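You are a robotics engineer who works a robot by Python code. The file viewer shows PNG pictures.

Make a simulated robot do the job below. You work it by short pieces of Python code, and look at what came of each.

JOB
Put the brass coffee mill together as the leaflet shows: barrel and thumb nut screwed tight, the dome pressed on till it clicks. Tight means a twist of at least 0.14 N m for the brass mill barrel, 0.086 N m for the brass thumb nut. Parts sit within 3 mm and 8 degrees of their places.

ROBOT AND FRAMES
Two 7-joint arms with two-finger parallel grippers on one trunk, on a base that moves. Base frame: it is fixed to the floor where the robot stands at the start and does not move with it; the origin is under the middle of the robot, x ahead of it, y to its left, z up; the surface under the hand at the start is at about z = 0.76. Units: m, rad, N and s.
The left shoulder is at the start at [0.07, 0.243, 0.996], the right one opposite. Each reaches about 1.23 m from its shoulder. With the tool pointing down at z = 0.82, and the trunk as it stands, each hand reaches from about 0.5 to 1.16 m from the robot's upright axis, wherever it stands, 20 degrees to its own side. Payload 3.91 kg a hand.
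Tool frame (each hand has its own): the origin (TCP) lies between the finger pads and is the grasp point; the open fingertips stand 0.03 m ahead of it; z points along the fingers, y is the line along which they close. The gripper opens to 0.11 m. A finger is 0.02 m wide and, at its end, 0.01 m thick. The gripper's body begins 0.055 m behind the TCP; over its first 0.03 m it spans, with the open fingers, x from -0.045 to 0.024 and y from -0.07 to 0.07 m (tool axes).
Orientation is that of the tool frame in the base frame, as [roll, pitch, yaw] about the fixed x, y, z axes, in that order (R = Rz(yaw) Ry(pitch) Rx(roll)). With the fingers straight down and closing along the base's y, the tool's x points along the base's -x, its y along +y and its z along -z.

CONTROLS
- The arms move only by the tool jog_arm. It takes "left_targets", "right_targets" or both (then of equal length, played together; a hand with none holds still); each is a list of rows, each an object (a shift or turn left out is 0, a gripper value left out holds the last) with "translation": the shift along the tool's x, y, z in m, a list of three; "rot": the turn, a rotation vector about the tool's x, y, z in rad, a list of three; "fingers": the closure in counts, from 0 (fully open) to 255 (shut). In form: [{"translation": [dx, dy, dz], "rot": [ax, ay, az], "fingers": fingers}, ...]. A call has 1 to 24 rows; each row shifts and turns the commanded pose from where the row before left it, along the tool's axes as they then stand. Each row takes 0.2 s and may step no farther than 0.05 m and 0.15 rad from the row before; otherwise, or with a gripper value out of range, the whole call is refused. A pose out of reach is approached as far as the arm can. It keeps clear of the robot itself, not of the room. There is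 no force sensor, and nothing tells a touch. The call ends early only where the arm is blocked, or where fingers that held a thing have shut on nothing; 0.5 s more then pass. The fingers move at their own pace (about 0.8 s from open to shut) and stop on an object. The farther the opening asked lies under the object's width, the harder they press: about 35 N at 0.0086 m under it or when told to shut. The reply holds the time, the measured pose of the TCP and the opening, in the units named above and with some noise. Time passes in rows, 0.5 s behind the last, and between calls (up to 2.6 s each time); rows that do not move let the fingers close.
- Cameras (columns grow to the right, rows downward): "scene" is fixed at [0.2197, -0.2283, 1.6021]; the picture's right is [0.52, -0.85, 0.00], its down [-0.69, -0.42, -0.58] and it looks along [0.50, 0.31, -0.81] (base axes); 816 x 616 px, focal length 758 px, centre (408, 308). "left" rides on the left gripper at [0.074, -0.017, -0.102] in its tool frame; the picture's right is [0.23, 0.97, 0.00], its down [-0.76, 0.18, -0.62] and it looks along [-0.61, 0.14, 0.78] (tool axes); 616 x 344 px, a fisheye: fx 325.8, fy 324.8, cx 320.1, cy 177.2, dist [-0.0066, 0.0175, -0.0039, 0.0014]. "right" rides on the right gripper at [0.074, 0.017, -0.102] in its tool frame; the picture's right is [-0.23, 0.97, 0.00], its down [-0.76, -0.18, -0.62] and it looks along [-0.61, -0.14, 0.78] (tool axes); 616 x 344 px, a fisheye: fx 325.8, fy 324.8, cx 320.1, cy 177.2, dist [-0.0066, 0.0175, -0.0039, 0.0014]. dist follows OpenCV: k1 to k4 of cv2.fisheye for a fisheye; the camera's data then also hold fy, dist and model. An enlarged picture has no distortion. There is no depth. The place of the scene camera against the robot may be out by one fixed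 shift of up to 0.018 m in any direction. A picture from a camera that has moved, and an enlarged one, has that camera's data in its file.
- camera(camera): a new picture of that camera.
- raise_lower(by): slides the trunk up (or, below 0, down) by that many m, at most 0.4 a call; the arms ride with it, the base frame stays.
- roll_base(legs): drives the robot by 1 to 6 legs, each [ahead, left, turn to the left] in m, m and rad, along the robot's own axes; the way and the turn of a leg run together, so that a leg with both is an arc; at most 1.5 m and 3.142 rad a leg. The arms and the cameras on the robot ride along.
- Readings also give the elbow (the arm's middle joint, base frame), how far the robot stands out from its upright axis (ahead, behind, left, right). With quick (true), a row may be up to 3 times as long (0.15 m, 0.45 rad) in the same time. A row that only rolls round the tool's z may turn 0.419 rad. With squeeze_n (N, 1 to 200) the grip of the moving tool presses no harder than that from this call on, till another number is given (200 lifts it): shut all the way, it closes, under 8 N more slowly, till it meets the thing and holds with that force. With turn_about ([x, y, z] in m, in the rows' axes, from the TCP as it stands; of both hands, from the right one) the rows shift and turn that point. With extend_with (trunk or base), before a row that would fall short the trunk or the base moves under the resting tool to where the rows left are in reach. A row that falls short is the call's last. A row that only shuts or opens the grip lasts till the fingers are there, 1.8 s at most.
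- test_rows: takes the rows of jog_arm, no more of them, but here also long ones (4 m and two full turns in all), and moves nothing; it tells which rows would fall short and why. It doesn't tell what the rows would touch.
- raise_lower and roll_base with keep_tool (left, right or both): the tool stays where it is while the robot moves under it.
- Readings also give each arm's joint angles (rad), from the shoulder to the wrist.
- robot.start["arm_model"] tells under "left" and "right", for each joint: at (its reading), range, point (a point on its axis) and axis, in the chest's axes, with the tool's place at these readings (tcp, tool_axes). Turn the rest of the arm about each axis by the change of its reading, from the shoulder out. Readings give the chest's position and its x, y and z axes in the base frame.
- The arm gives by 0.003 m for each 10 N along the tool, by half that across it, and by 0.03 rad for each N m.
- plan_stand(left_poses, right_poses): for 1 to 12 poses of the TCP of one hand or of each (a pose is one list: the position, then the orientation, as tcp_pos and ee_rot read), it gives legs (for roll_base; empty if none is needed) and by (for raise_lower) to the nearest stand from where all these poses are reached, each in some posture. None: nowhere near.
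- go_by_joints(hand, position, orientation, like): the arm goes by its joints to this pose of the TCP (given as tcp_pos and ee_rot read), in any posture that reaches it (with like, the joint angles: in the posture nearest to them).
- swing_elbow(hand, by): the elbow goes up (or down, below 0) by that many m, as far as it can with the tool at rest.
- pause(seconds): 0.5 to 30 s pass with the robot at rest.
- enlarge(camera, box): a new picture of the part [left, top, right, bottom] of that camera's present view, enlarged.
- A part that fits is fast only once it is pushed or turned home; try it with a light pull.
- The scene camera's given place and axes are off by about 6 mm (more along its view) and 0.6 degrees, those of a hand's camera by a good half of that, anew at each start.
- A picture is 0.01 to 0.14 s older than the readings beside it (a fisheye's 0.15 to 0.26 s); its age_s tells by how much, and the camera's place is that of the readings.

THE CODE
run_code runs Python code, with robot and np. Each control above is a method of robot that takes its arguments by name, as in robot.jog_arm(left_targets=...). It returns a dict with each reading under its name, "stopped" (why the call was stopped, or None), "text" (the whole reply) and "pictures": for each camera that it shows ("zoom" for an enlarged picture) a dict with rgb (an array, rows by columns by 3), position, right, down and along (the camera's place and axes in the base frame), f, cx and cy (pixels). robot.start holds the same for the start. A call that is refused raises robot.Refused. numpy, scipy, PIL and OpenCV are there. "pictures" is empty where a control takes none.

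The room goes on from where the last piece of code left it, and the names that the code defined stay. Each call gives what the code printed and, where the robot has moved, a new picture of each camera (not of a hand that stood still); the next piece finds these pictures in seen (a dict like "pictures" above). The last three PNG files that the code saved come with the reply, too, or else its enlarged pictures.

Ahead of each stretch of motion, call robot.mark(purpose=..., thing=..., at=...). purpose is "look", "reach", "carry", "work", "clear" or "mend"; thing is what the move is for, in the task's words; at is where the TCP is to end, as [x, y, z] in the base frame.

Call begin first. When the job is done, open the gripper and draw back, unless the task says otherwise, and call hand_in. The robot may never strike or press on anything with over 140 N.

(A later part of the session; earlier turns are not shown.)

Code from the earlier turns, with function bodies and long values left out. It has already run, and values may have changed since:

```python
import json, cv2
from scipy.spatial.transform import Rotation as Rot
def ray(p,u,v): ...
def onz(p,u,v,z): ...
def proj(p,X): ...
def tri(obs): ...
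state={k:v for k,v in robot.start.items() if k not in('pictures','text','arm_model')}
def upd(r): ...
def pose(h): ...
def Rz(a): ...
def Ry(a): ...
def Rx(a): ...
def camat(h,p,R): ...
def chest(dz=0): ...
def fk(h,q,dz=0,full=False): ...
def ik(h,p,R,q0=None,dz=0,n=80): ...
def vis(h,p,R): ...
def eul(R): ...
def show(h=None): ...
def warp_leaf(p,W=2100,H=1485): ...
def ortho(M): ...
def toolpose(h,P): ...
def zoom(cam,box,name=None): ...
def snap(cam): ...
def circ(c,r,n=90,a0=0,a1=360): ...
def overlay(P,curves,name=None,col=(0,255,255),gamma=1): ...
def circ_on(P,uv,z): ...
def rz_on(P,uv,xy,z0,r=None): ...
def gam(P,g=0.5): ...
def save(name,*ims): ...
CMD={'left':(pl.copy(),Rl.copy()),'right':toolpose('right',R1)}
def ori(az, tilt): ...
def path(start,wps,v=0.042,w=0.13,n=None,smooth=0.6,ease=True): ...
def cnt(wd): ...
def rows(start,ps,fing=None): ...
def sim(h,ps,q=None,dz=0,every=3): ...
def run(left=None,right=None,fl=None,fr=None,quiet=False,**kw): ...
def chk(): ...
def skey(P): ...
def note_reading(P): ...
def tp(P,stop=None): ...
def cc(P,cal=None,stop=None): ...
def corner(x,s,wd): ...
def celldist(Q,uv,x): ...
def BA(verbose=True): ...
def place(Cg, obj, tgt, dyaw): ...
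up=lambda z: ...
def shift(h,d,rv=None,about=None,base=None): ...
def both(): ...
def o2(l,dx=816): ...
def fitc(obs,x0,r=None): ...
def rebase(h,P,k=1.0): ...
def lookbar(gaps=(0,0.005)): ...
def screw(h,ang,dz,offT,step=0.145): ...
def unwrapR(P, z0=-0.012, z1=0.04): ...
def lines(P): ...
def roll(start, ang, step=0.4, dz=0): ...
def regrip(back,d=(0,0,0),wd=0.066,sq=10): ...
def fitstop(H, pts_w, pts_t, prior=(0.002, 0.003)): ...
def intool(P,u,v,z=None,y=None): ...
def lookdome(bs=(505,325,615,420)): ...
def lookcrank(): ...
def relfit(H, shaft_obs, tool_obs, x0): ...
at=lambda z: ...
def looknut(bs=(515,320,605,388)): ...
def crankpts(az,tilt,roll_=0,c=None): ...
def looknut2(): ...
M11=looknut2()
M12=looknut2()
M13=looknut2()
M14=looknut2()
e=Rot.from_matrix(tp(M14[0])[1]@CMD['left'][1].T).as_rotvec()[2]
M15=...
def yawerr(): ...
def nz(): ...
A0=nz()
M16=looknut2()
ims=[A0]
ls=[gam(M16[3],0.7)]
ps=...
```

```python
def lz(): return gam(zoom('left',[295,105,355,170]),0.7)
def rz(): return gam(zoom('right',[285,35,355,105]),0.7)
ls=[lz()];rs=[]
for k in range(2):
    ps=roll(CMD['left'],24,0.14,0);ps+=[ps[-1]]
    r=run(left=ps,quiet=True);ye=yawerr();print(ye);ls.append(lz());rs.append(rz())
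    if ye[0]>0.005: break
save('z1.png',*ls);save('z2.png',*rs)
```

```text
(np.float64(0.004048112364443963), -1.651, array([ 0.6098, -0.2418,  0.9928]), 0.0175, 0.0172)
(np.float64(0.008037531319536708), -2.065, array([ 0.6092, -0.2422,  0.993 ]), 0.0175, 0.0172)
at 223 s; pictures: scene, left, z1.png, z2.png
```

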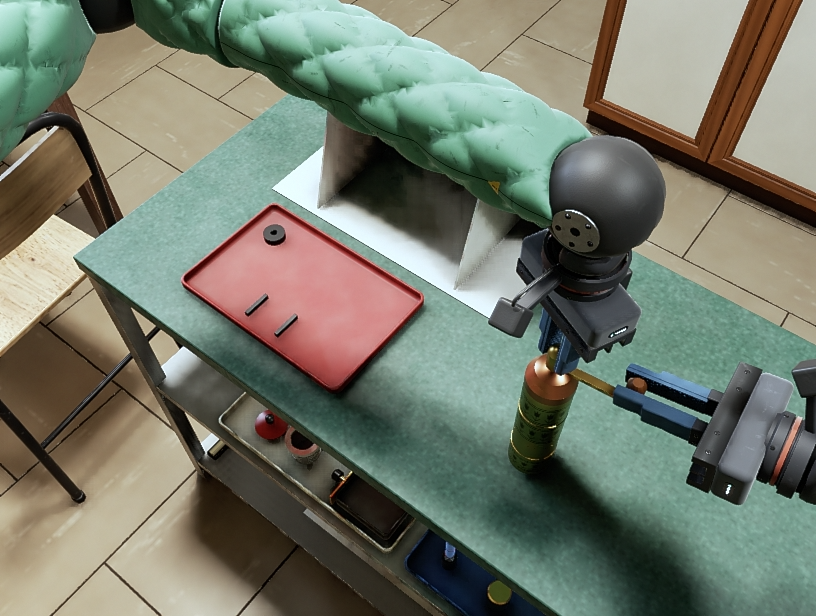

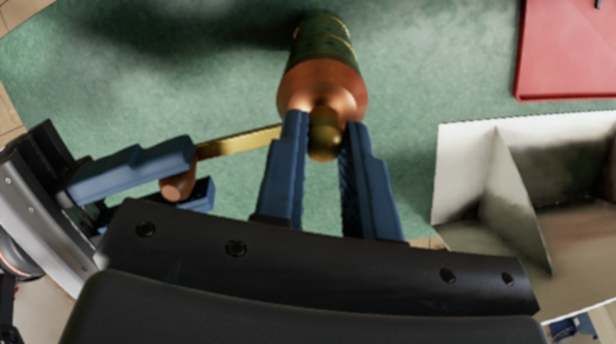

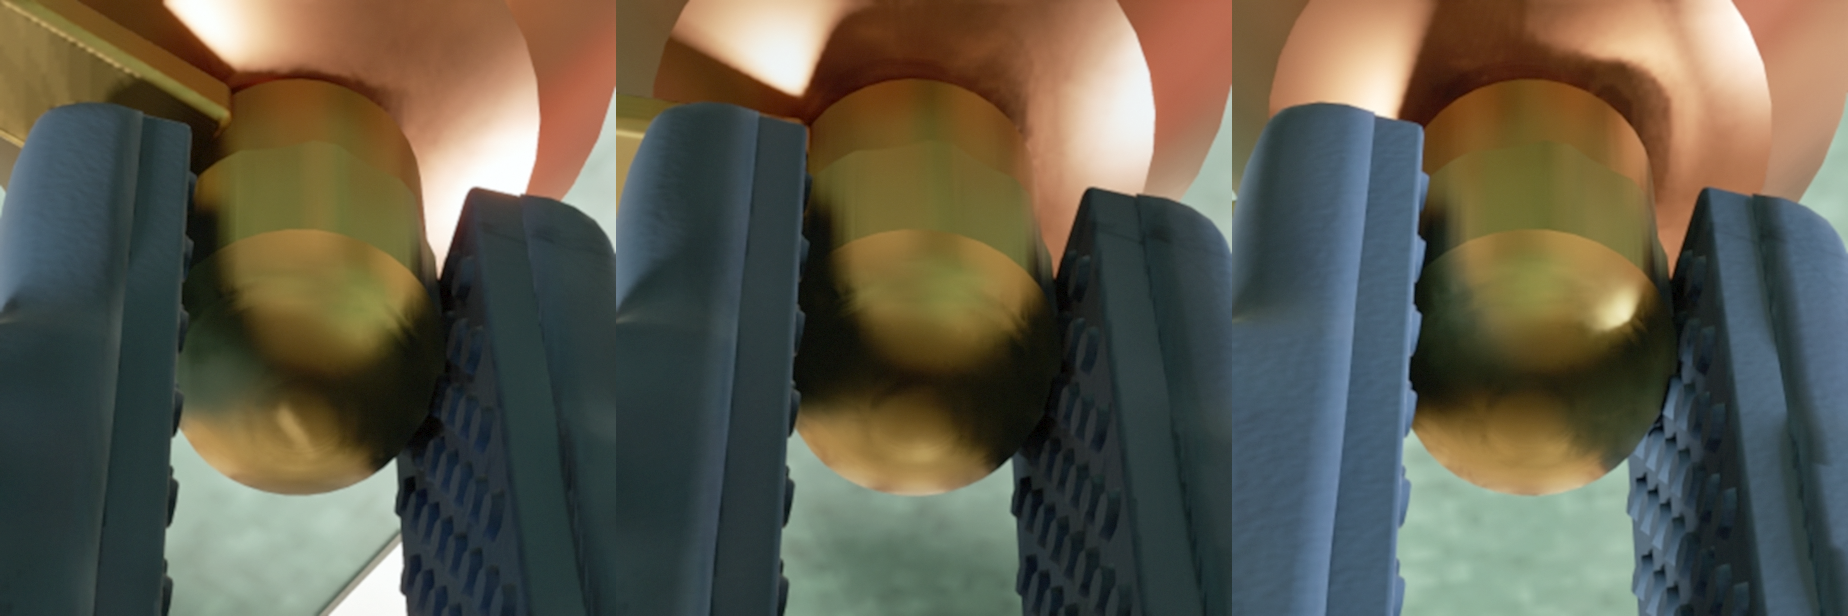

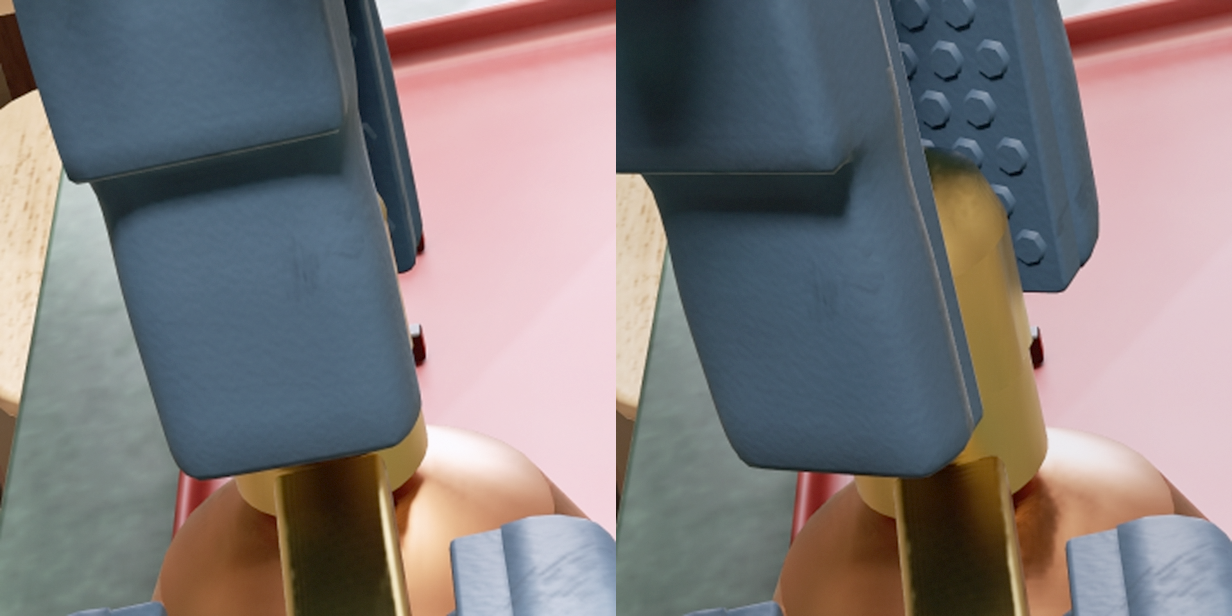

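```python
upd(robot.pause(seconds=0.5));print(yawerr())
M17=looknut2()
def shiftof(A,B,box):
    x0,y0,x1,y1=box;a=cv2.cvtColor(A['rgb'],cv2.COLOR_RGB2GRAY).astype(np.float32);b=cv2.cvtColor(B['rgb'],cv2.COLOR_RGB2GRAY).astype(np.float32)
    g=lambda i:cv2.magnitude(cv2.Sobel(cv2.GaussianBlur(i,(0,0),1),cv2.CV_32F,1,0),cv2.Sobel(cv2.GaussianBlur(i,(0,0),1),cv2.CV_32F,0,1))
    m=cv2.matchTemplate(g(b)[y0-15:y1+15,x0-15:x1+15],g(a)[y0:y1,x0:x1],cv2.TM_CCOEFF_NORMED);m=cv2.resize(m,None,fx=10,fy=10,interpolation=cv2.INTER_CUBIC)
    _,mx,_,l=cv2.minMaxLoc(m);return np.round((np.array(l)+0.5)/10-0.5-15,1),round(mx,2)
for n,M in(('M11',M11),('M12',M12),('M13',M13),('M14',M14),('M15',M15),('M16',M16),('M17',M17)):
    print(n,'finger',shiftof(M11[2],M[2],(470,380,790,590)),'knob',shiftof(M11[2],M[2],(605,285,700,365)),'dome',shiftof(M11[2],M[2],(20,380,290,560)),'tray in right cam',shiftof(M11[4],M[4],(530,30,600,170)))
save('z1.png',M16[2]['rgb'],M17[2]['rgb'])
```

```text
(np.float64(0.0032773720677405265), -2.072, array([ 0.6093, -0.2422,  0.993 ]), 0.0175, 0.0172)
M11 finger (array([0.3, 0.2]), 1.0) knob (array([-0.1, -0.1]), 1.0) dome (array([ 0.1, -0.1]), 1.0) tray in right cam (array([ 0.1, -0.1]), 1.0)
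M12 finger (array([2.2, 0.6]), 1.0) knob (array([2.1, 0.4]), 0.99) dome (array([0.2, 0.2]), 1.0) tray in right cam (array([-0.2,  0.2]), 0.77)
M13 finger (array([-1.8, -0.4]), 1.0) knob (array([-1.8, -0.4]), 0.95) dome (array([-1.8,  0.1]), 0.99) tray in right cam (array([2.1, 2.1]), 0.77)
M14 finger (array([-1.8, -1.2]), 0.99) knob (array([-1.8, -1.3]), 0.99) dome (array([-2.2, -0.2]), 0.99) tray in right cam (array([-1.6,  1.4]), 0.78)
M15 finger (array([-1.7, -1.2]), 1.0) knob (array([-1.7, -1.3]), 0.98) dome (array([-1.1, -0.8]), 0.99) tray in right cam (array([-2.2,  2.2]), 0.77)
M16 finger (array([-2.3, -3.4]), 0.99) knob (array([-2.7, -2.9]), 0.94) dome (array([-1.8, -0.2]), 0.99) tray in right cam (array([-4.8, -7.4]), 0.77)
M17 finger (array([-2.6, -0.3]), 0.99) knob (array([-3.4, -0.2]), 0.97) dome (array([-1.2, -0.4]), 0.99) tray in right cam (array([ 0.6, -1.4]), 0.78)
at 223 s; pictures: scene, z2.png, z1.png
```

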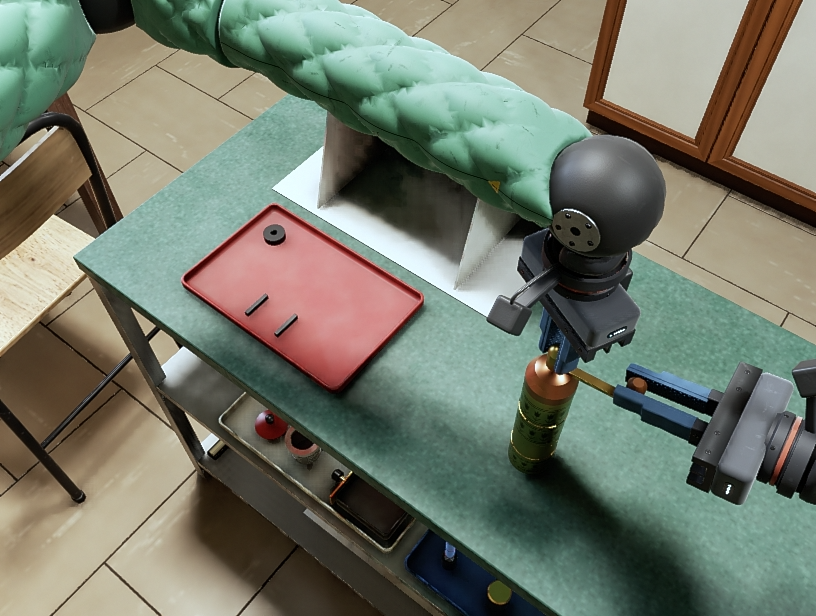

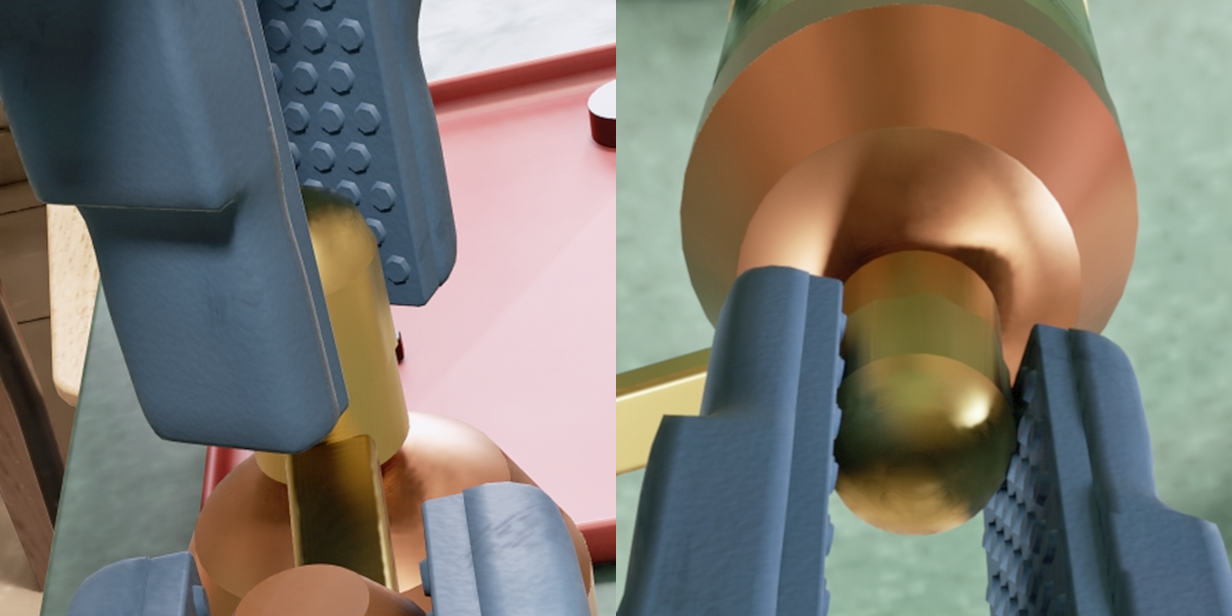

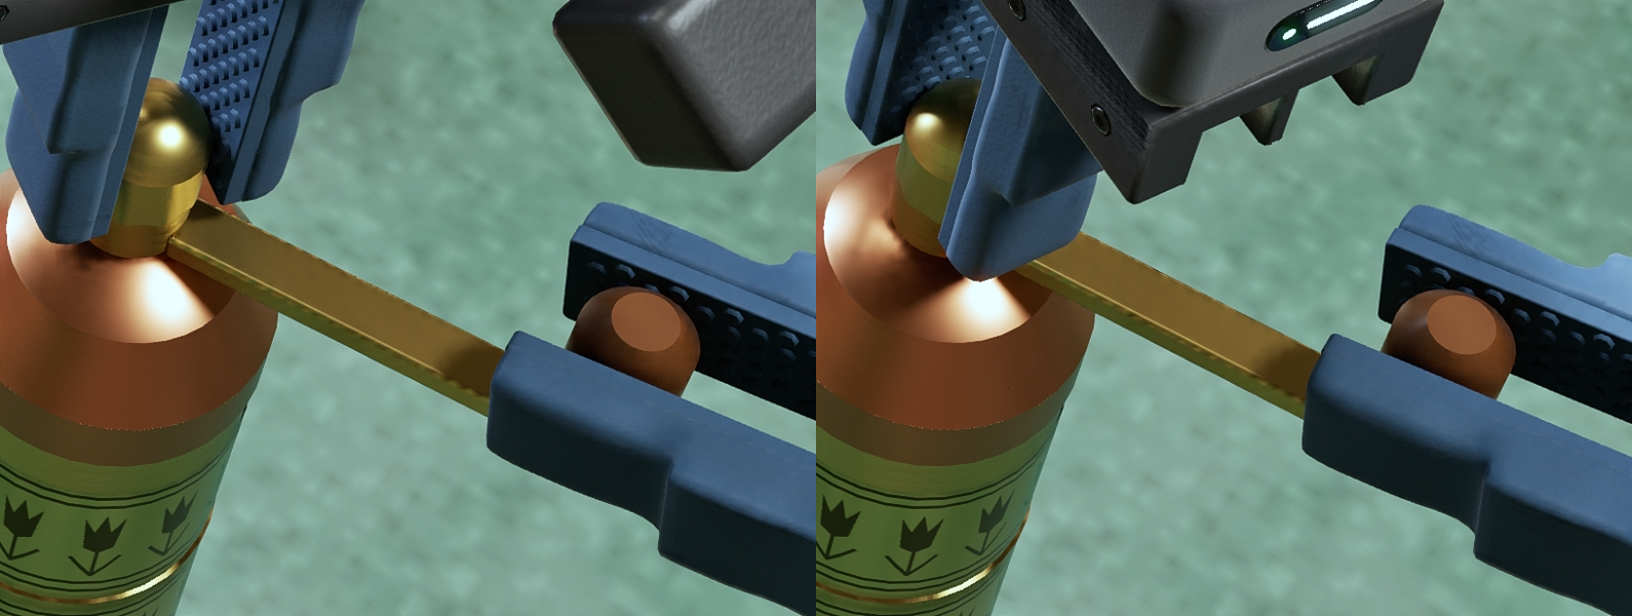

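```python
ls=[lz()];rs=[rz()]
for k in range(2):
    ps=roll(CMD['left'],22,0.14,0);ps+=[ps[-1]]*2
    r=run(left=ps,quiet=True,squeeze_n=22);ye=yawerr();print(ye);ls.append(lz());rs.append(rz())
    s=zoom('scene',[535,330,665,430]);print('finger',shiftof(M11[2],s,(470,380,790,590)))
    if ye[0]>0.009: break
save('z1.png',*ls);save('z2.png',*rs)
```

```text
(np.float64(0.002074833823949451), -2.456, array([ 0.608 , -0.2428,  0.9933]), 0.0179, 0.0172)
finger (array([3.8, 2.4]), 0.99)
(np.float64(0.005219460440890556), -2.836, array([ 0.6076, -0.2427,  0.9933]), 0.0176, 0.0172)
finger (array([2.6, 3.6]), 1.0)
at 225 s; pictures: scene, left, z1.png, z2.png
```

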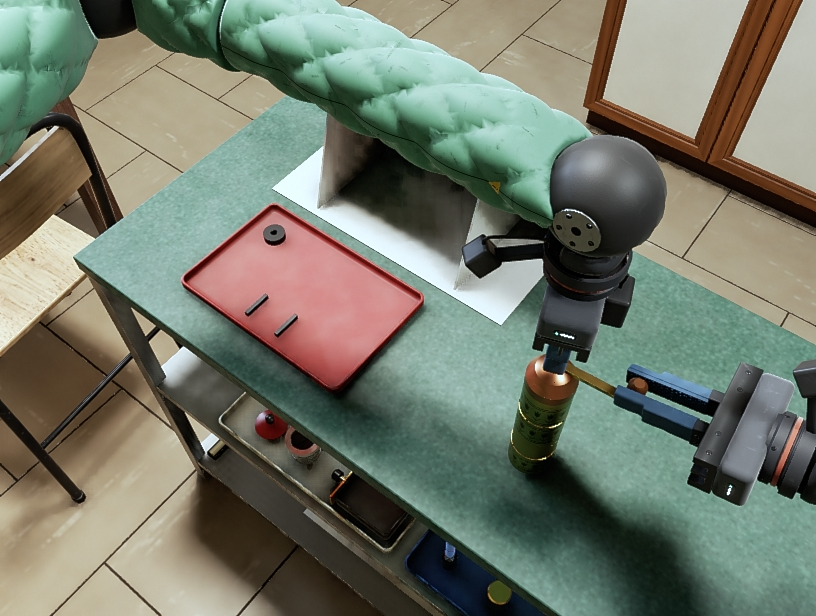

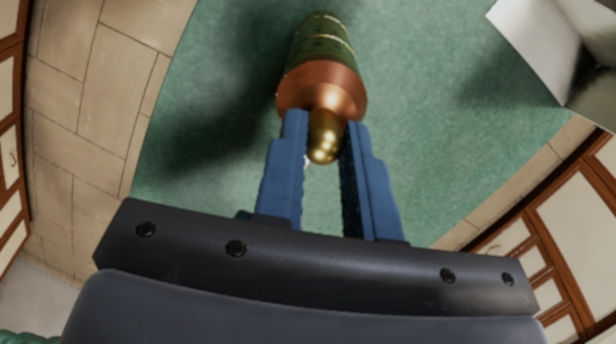

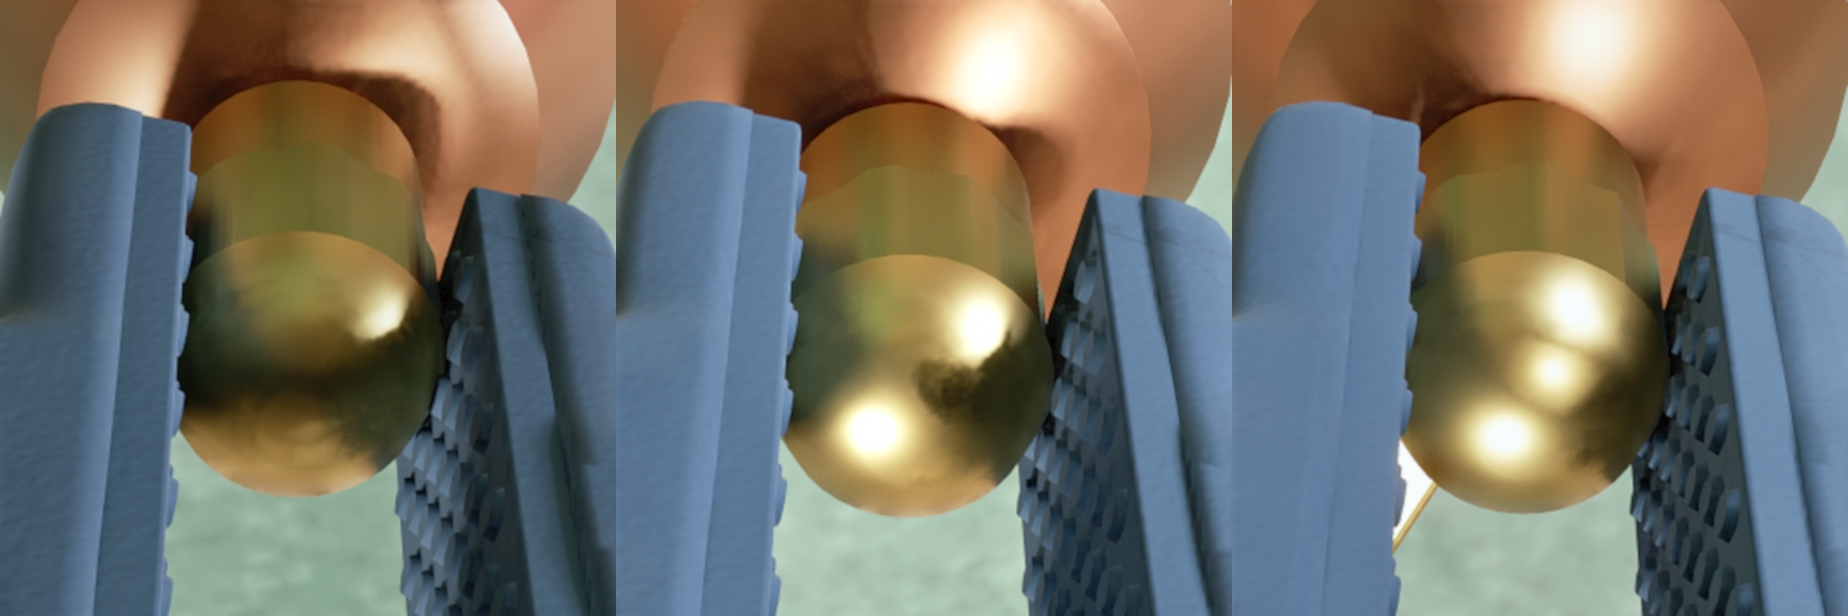

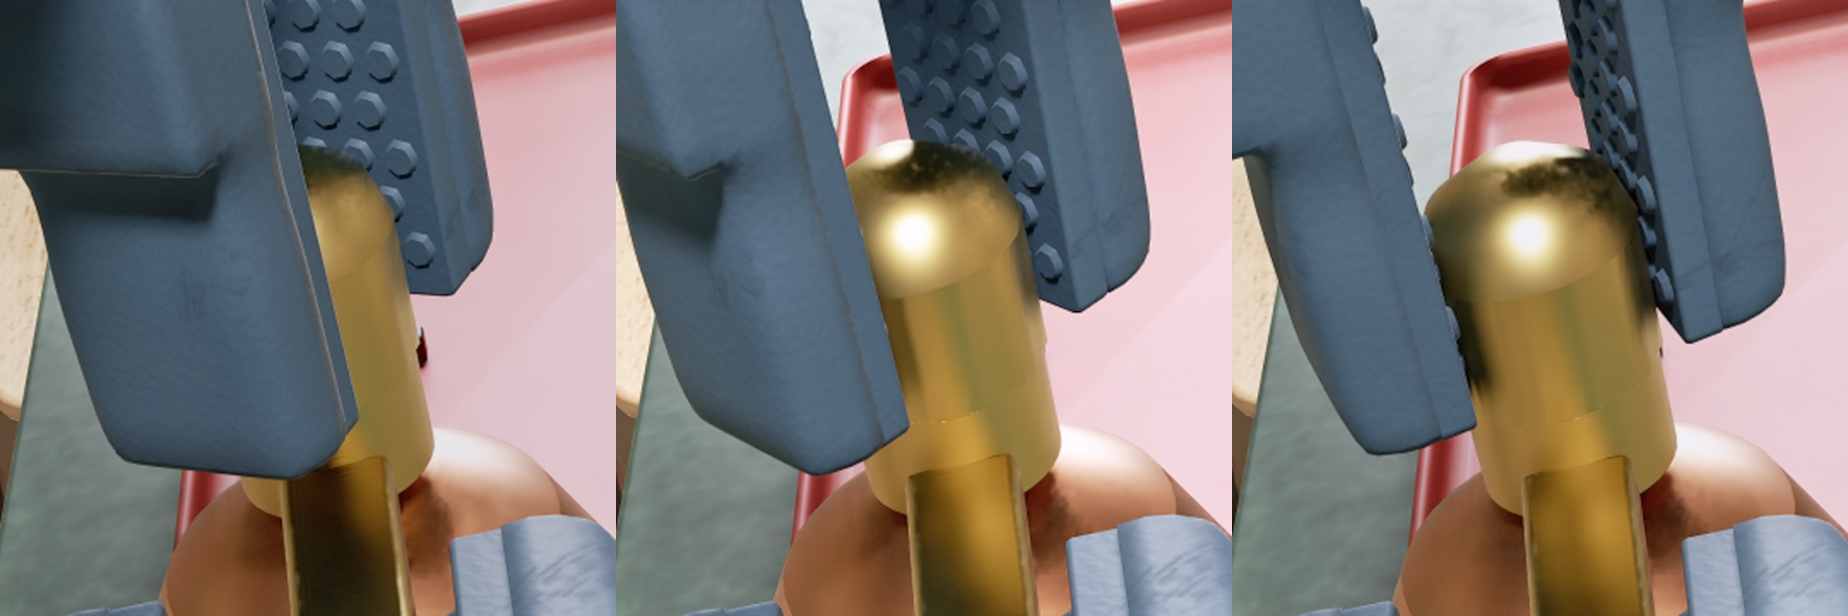

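```python
pl_,Rl_=CMD['left'];pr_,Rr_=CMD['right']
endL=pl_+[0.0,0.11,0.12]
robot.mark(purpose='clear',thing='brass coffee mill',at=endL.tolist())
r=run(left=[CMD['left']]*3,right=[CMD['right']]*3,fl={0:cnt(0.05)},fr={0:cnt(0.05)},squeeze_n=200,quiet=True);print(yawerr())
M18=looknut2()
```

```text
(np.float64(-0.004102837650965554), -2.843, array([ 0.6088, -0.2431,  0.993 ]), 0.0498, 0.0498)
at 227 s; pictures: scene, right, left, z1.png, z2.png
```

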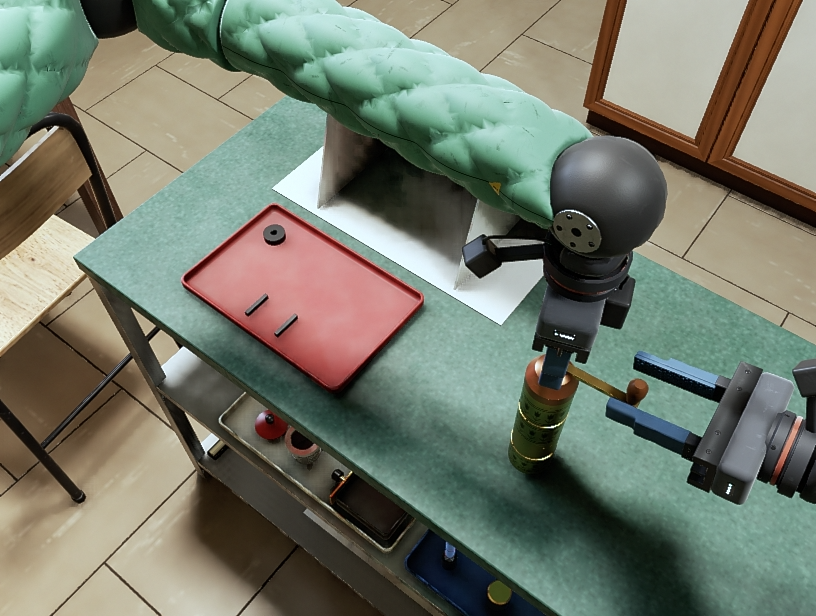

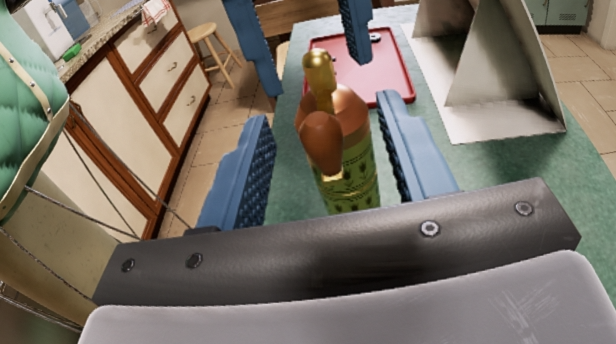

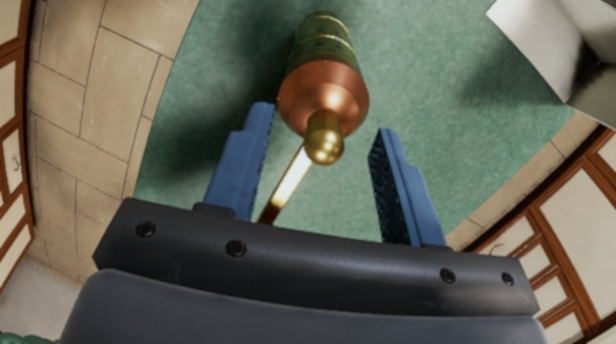

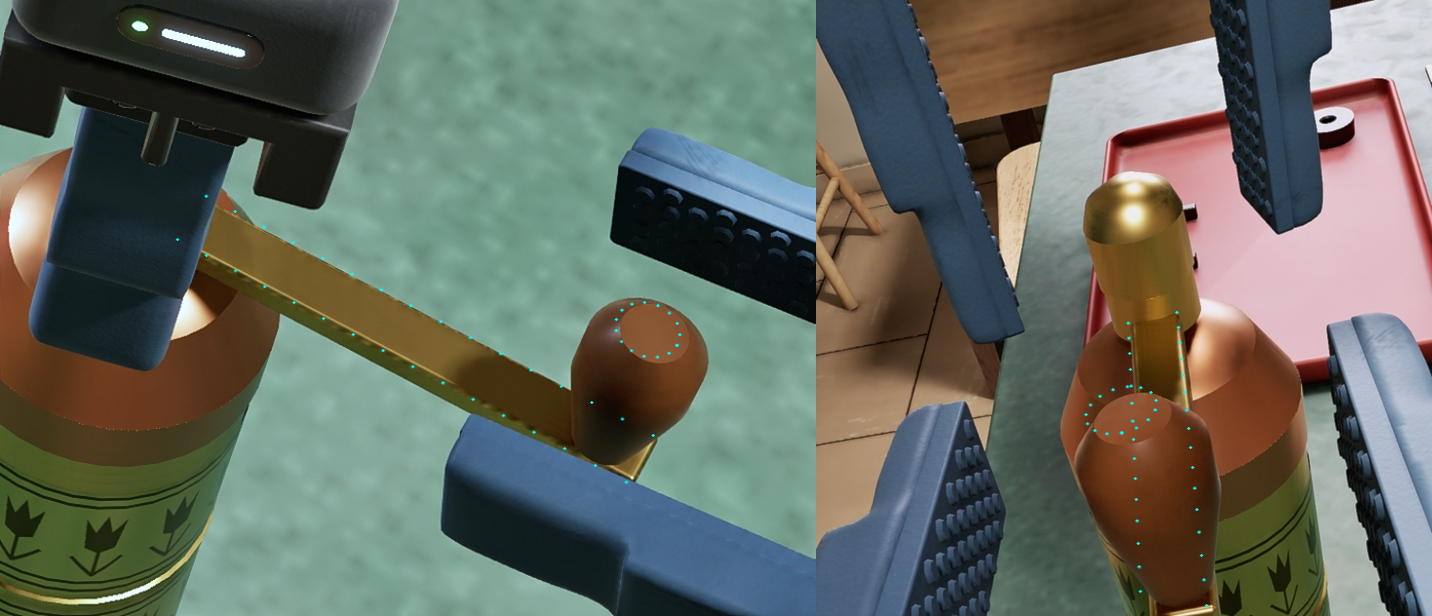

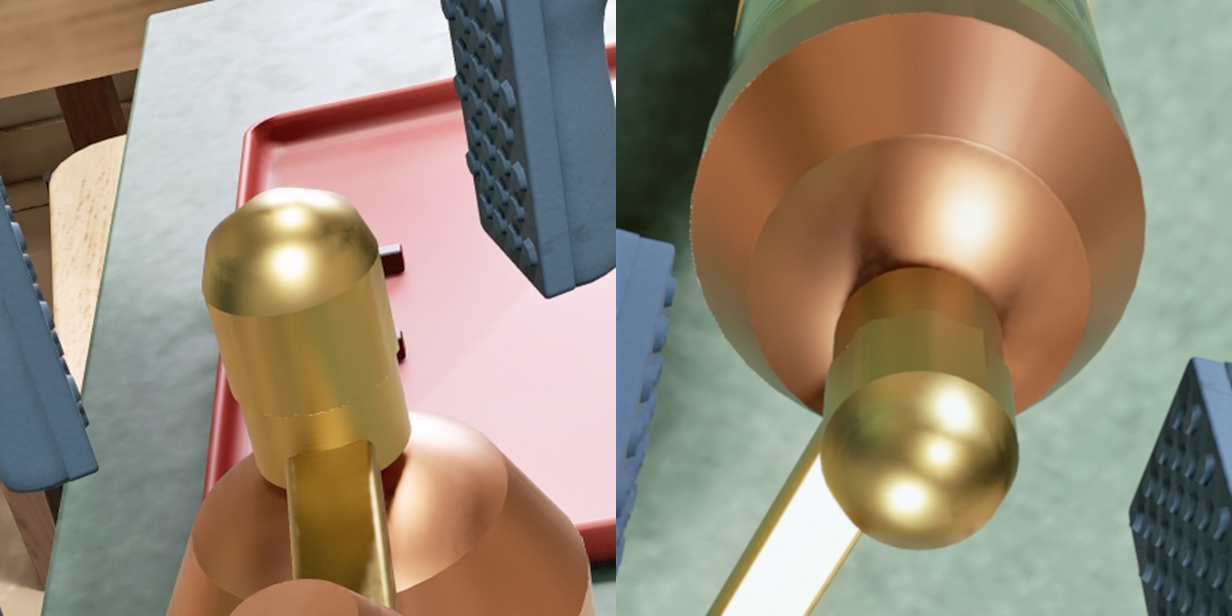

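```python
pl_,Rl_=CMD['left'];pr_,Rr_=CMD['right']
print(pl_,pr_,endL)
robot.mark(purpose="clear", thing="brass coffee mill", at=[float(v) for v in endL])
r=run(left=path(CMD['left'],[(pl_+up(0.06),Rl_),(endL,Rl_)]), right=path(CMD['right'],[(pr_-Rr_[:,2]*0.12,Rr_)]))
try:
    print(r['stopped'], r['text'][:1500])
except Exception as e:
    print(e, r)
zoom('scene',[440,280,720,490],'z1.png')
```

```text
[ 0.6107 -0.1489  1.0049] [ 0.6077 -0.2444  0.9941] [ 0.6107 -0.0389  1.1249]
left at [ 0.6111 -0.0396  1.1263] err [ 0.0004 -0.0007  0.0014] [ 0.0009  0.0006 -0.0037] w 0.0498 q [1.719, 0.487, -1.515, 2.042, -1.403, 1.621, -2.927] elb [0.561, 0.4641, 1.2902]
right at [ 0.6013 -0.3622  1.0139] err [-0.0002  0.0003 -0.0011] [0.0019 0.0026 0.0019] w 0.0498 q [0.611, 1.431, -0.859, 2.016, 2.834, -0.946, 1.485] elb [0.1492, -0.7749, 1.144]
None time_s: 228.4
left_tcp_pos: [0.6111, -0.0396, 1.1263]
left_ee_rot: [3.142, -0.001, 1.794]
left_width: 0.0498
left_joint angles: [1.719, 0.487, -1.515, 2.042, -1.403, 1.621, -2.927]
left_elbow: [0.561, 0.4641, 1.2902]
right_tcp_pos: [0.6013, -0.3622, 1.0139]
right_ee_rot: [-3.126, -1.398, 1.505]
right_width: 0.0498
right_joint angles: [0.611, 1.431, -0.859, 2.016, 2.834, -0.946, 1.485]
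right_elbow: [0.1492, -0.7749, 1.144]
left joints allow a turn about the tool's z of: [0.0, -6.283]
right joints allow a turn about the tool's z of: [1.396, -5.236]
trunk travel left (down, up): [-0.66, 0.28]
robot x, y, heading: [-0.0006, -0.0008, 0.004]
stands out: [0.675, 0.27, 0.534, 0.865]
chest position: [0.0095, -0.0036, 1.2127]
chest axes: [[1.0, -0.0002, -0.008], [0.0002, 1.0, 0.0033], [0.008, -0.0033, 1.0]]
at 228 s; pictures: scene, right, left, z1.png
```

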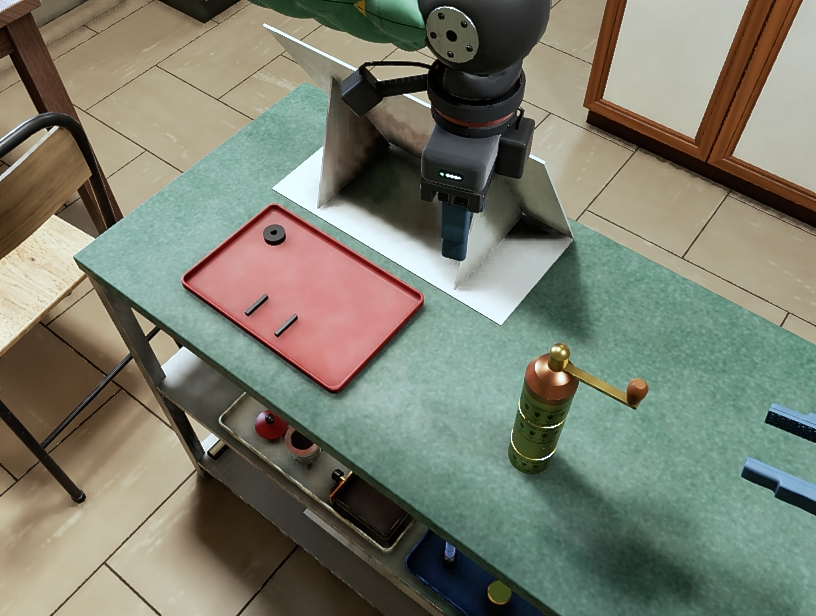

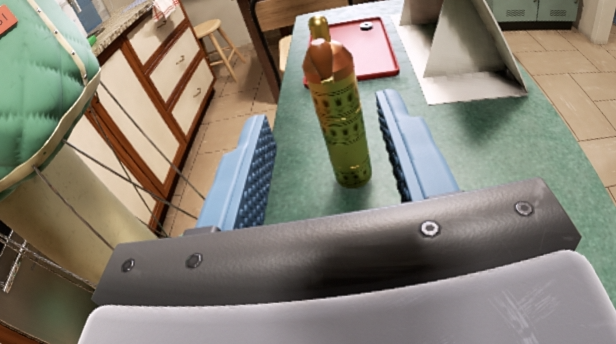

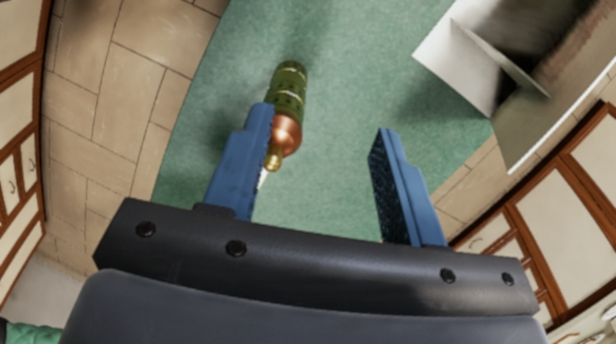

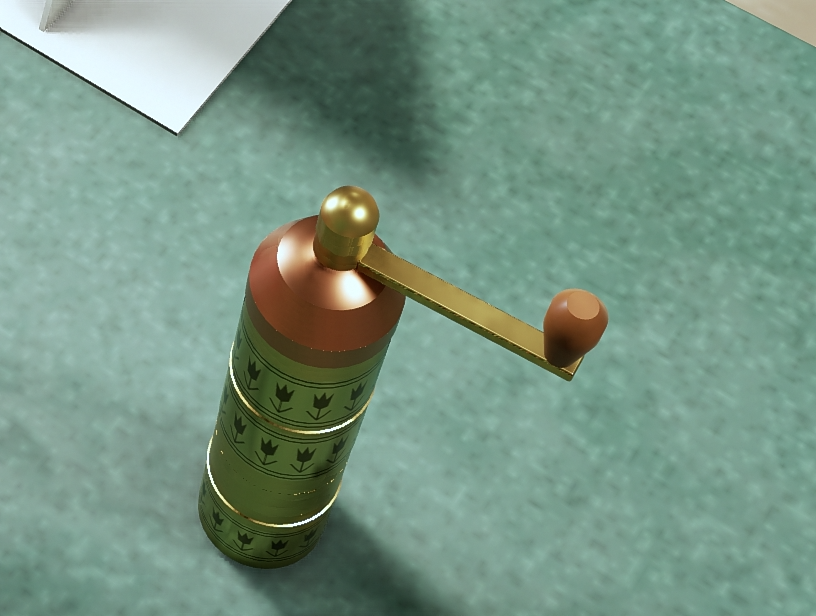

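```python
zoom('scene',[170,195,435,395],'z1.png')
zoom('right',[240,5,430,195],'z2.png')
```

```text
at 228 s; pictures: z1.png, z2.png
```

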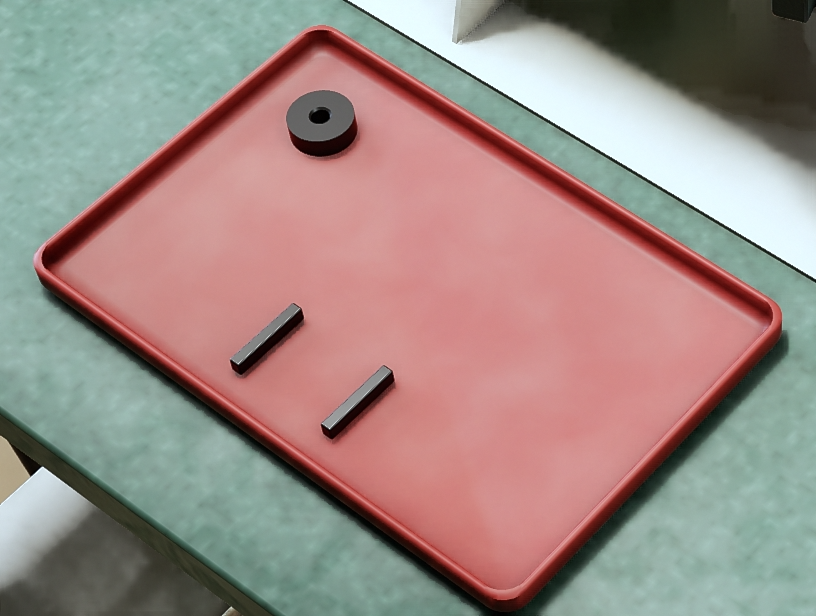

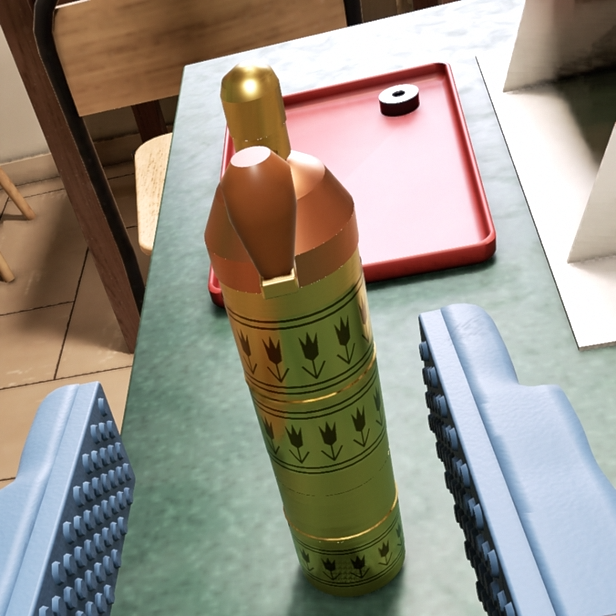

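Request:
hand_in()

```text
Handed in.
```

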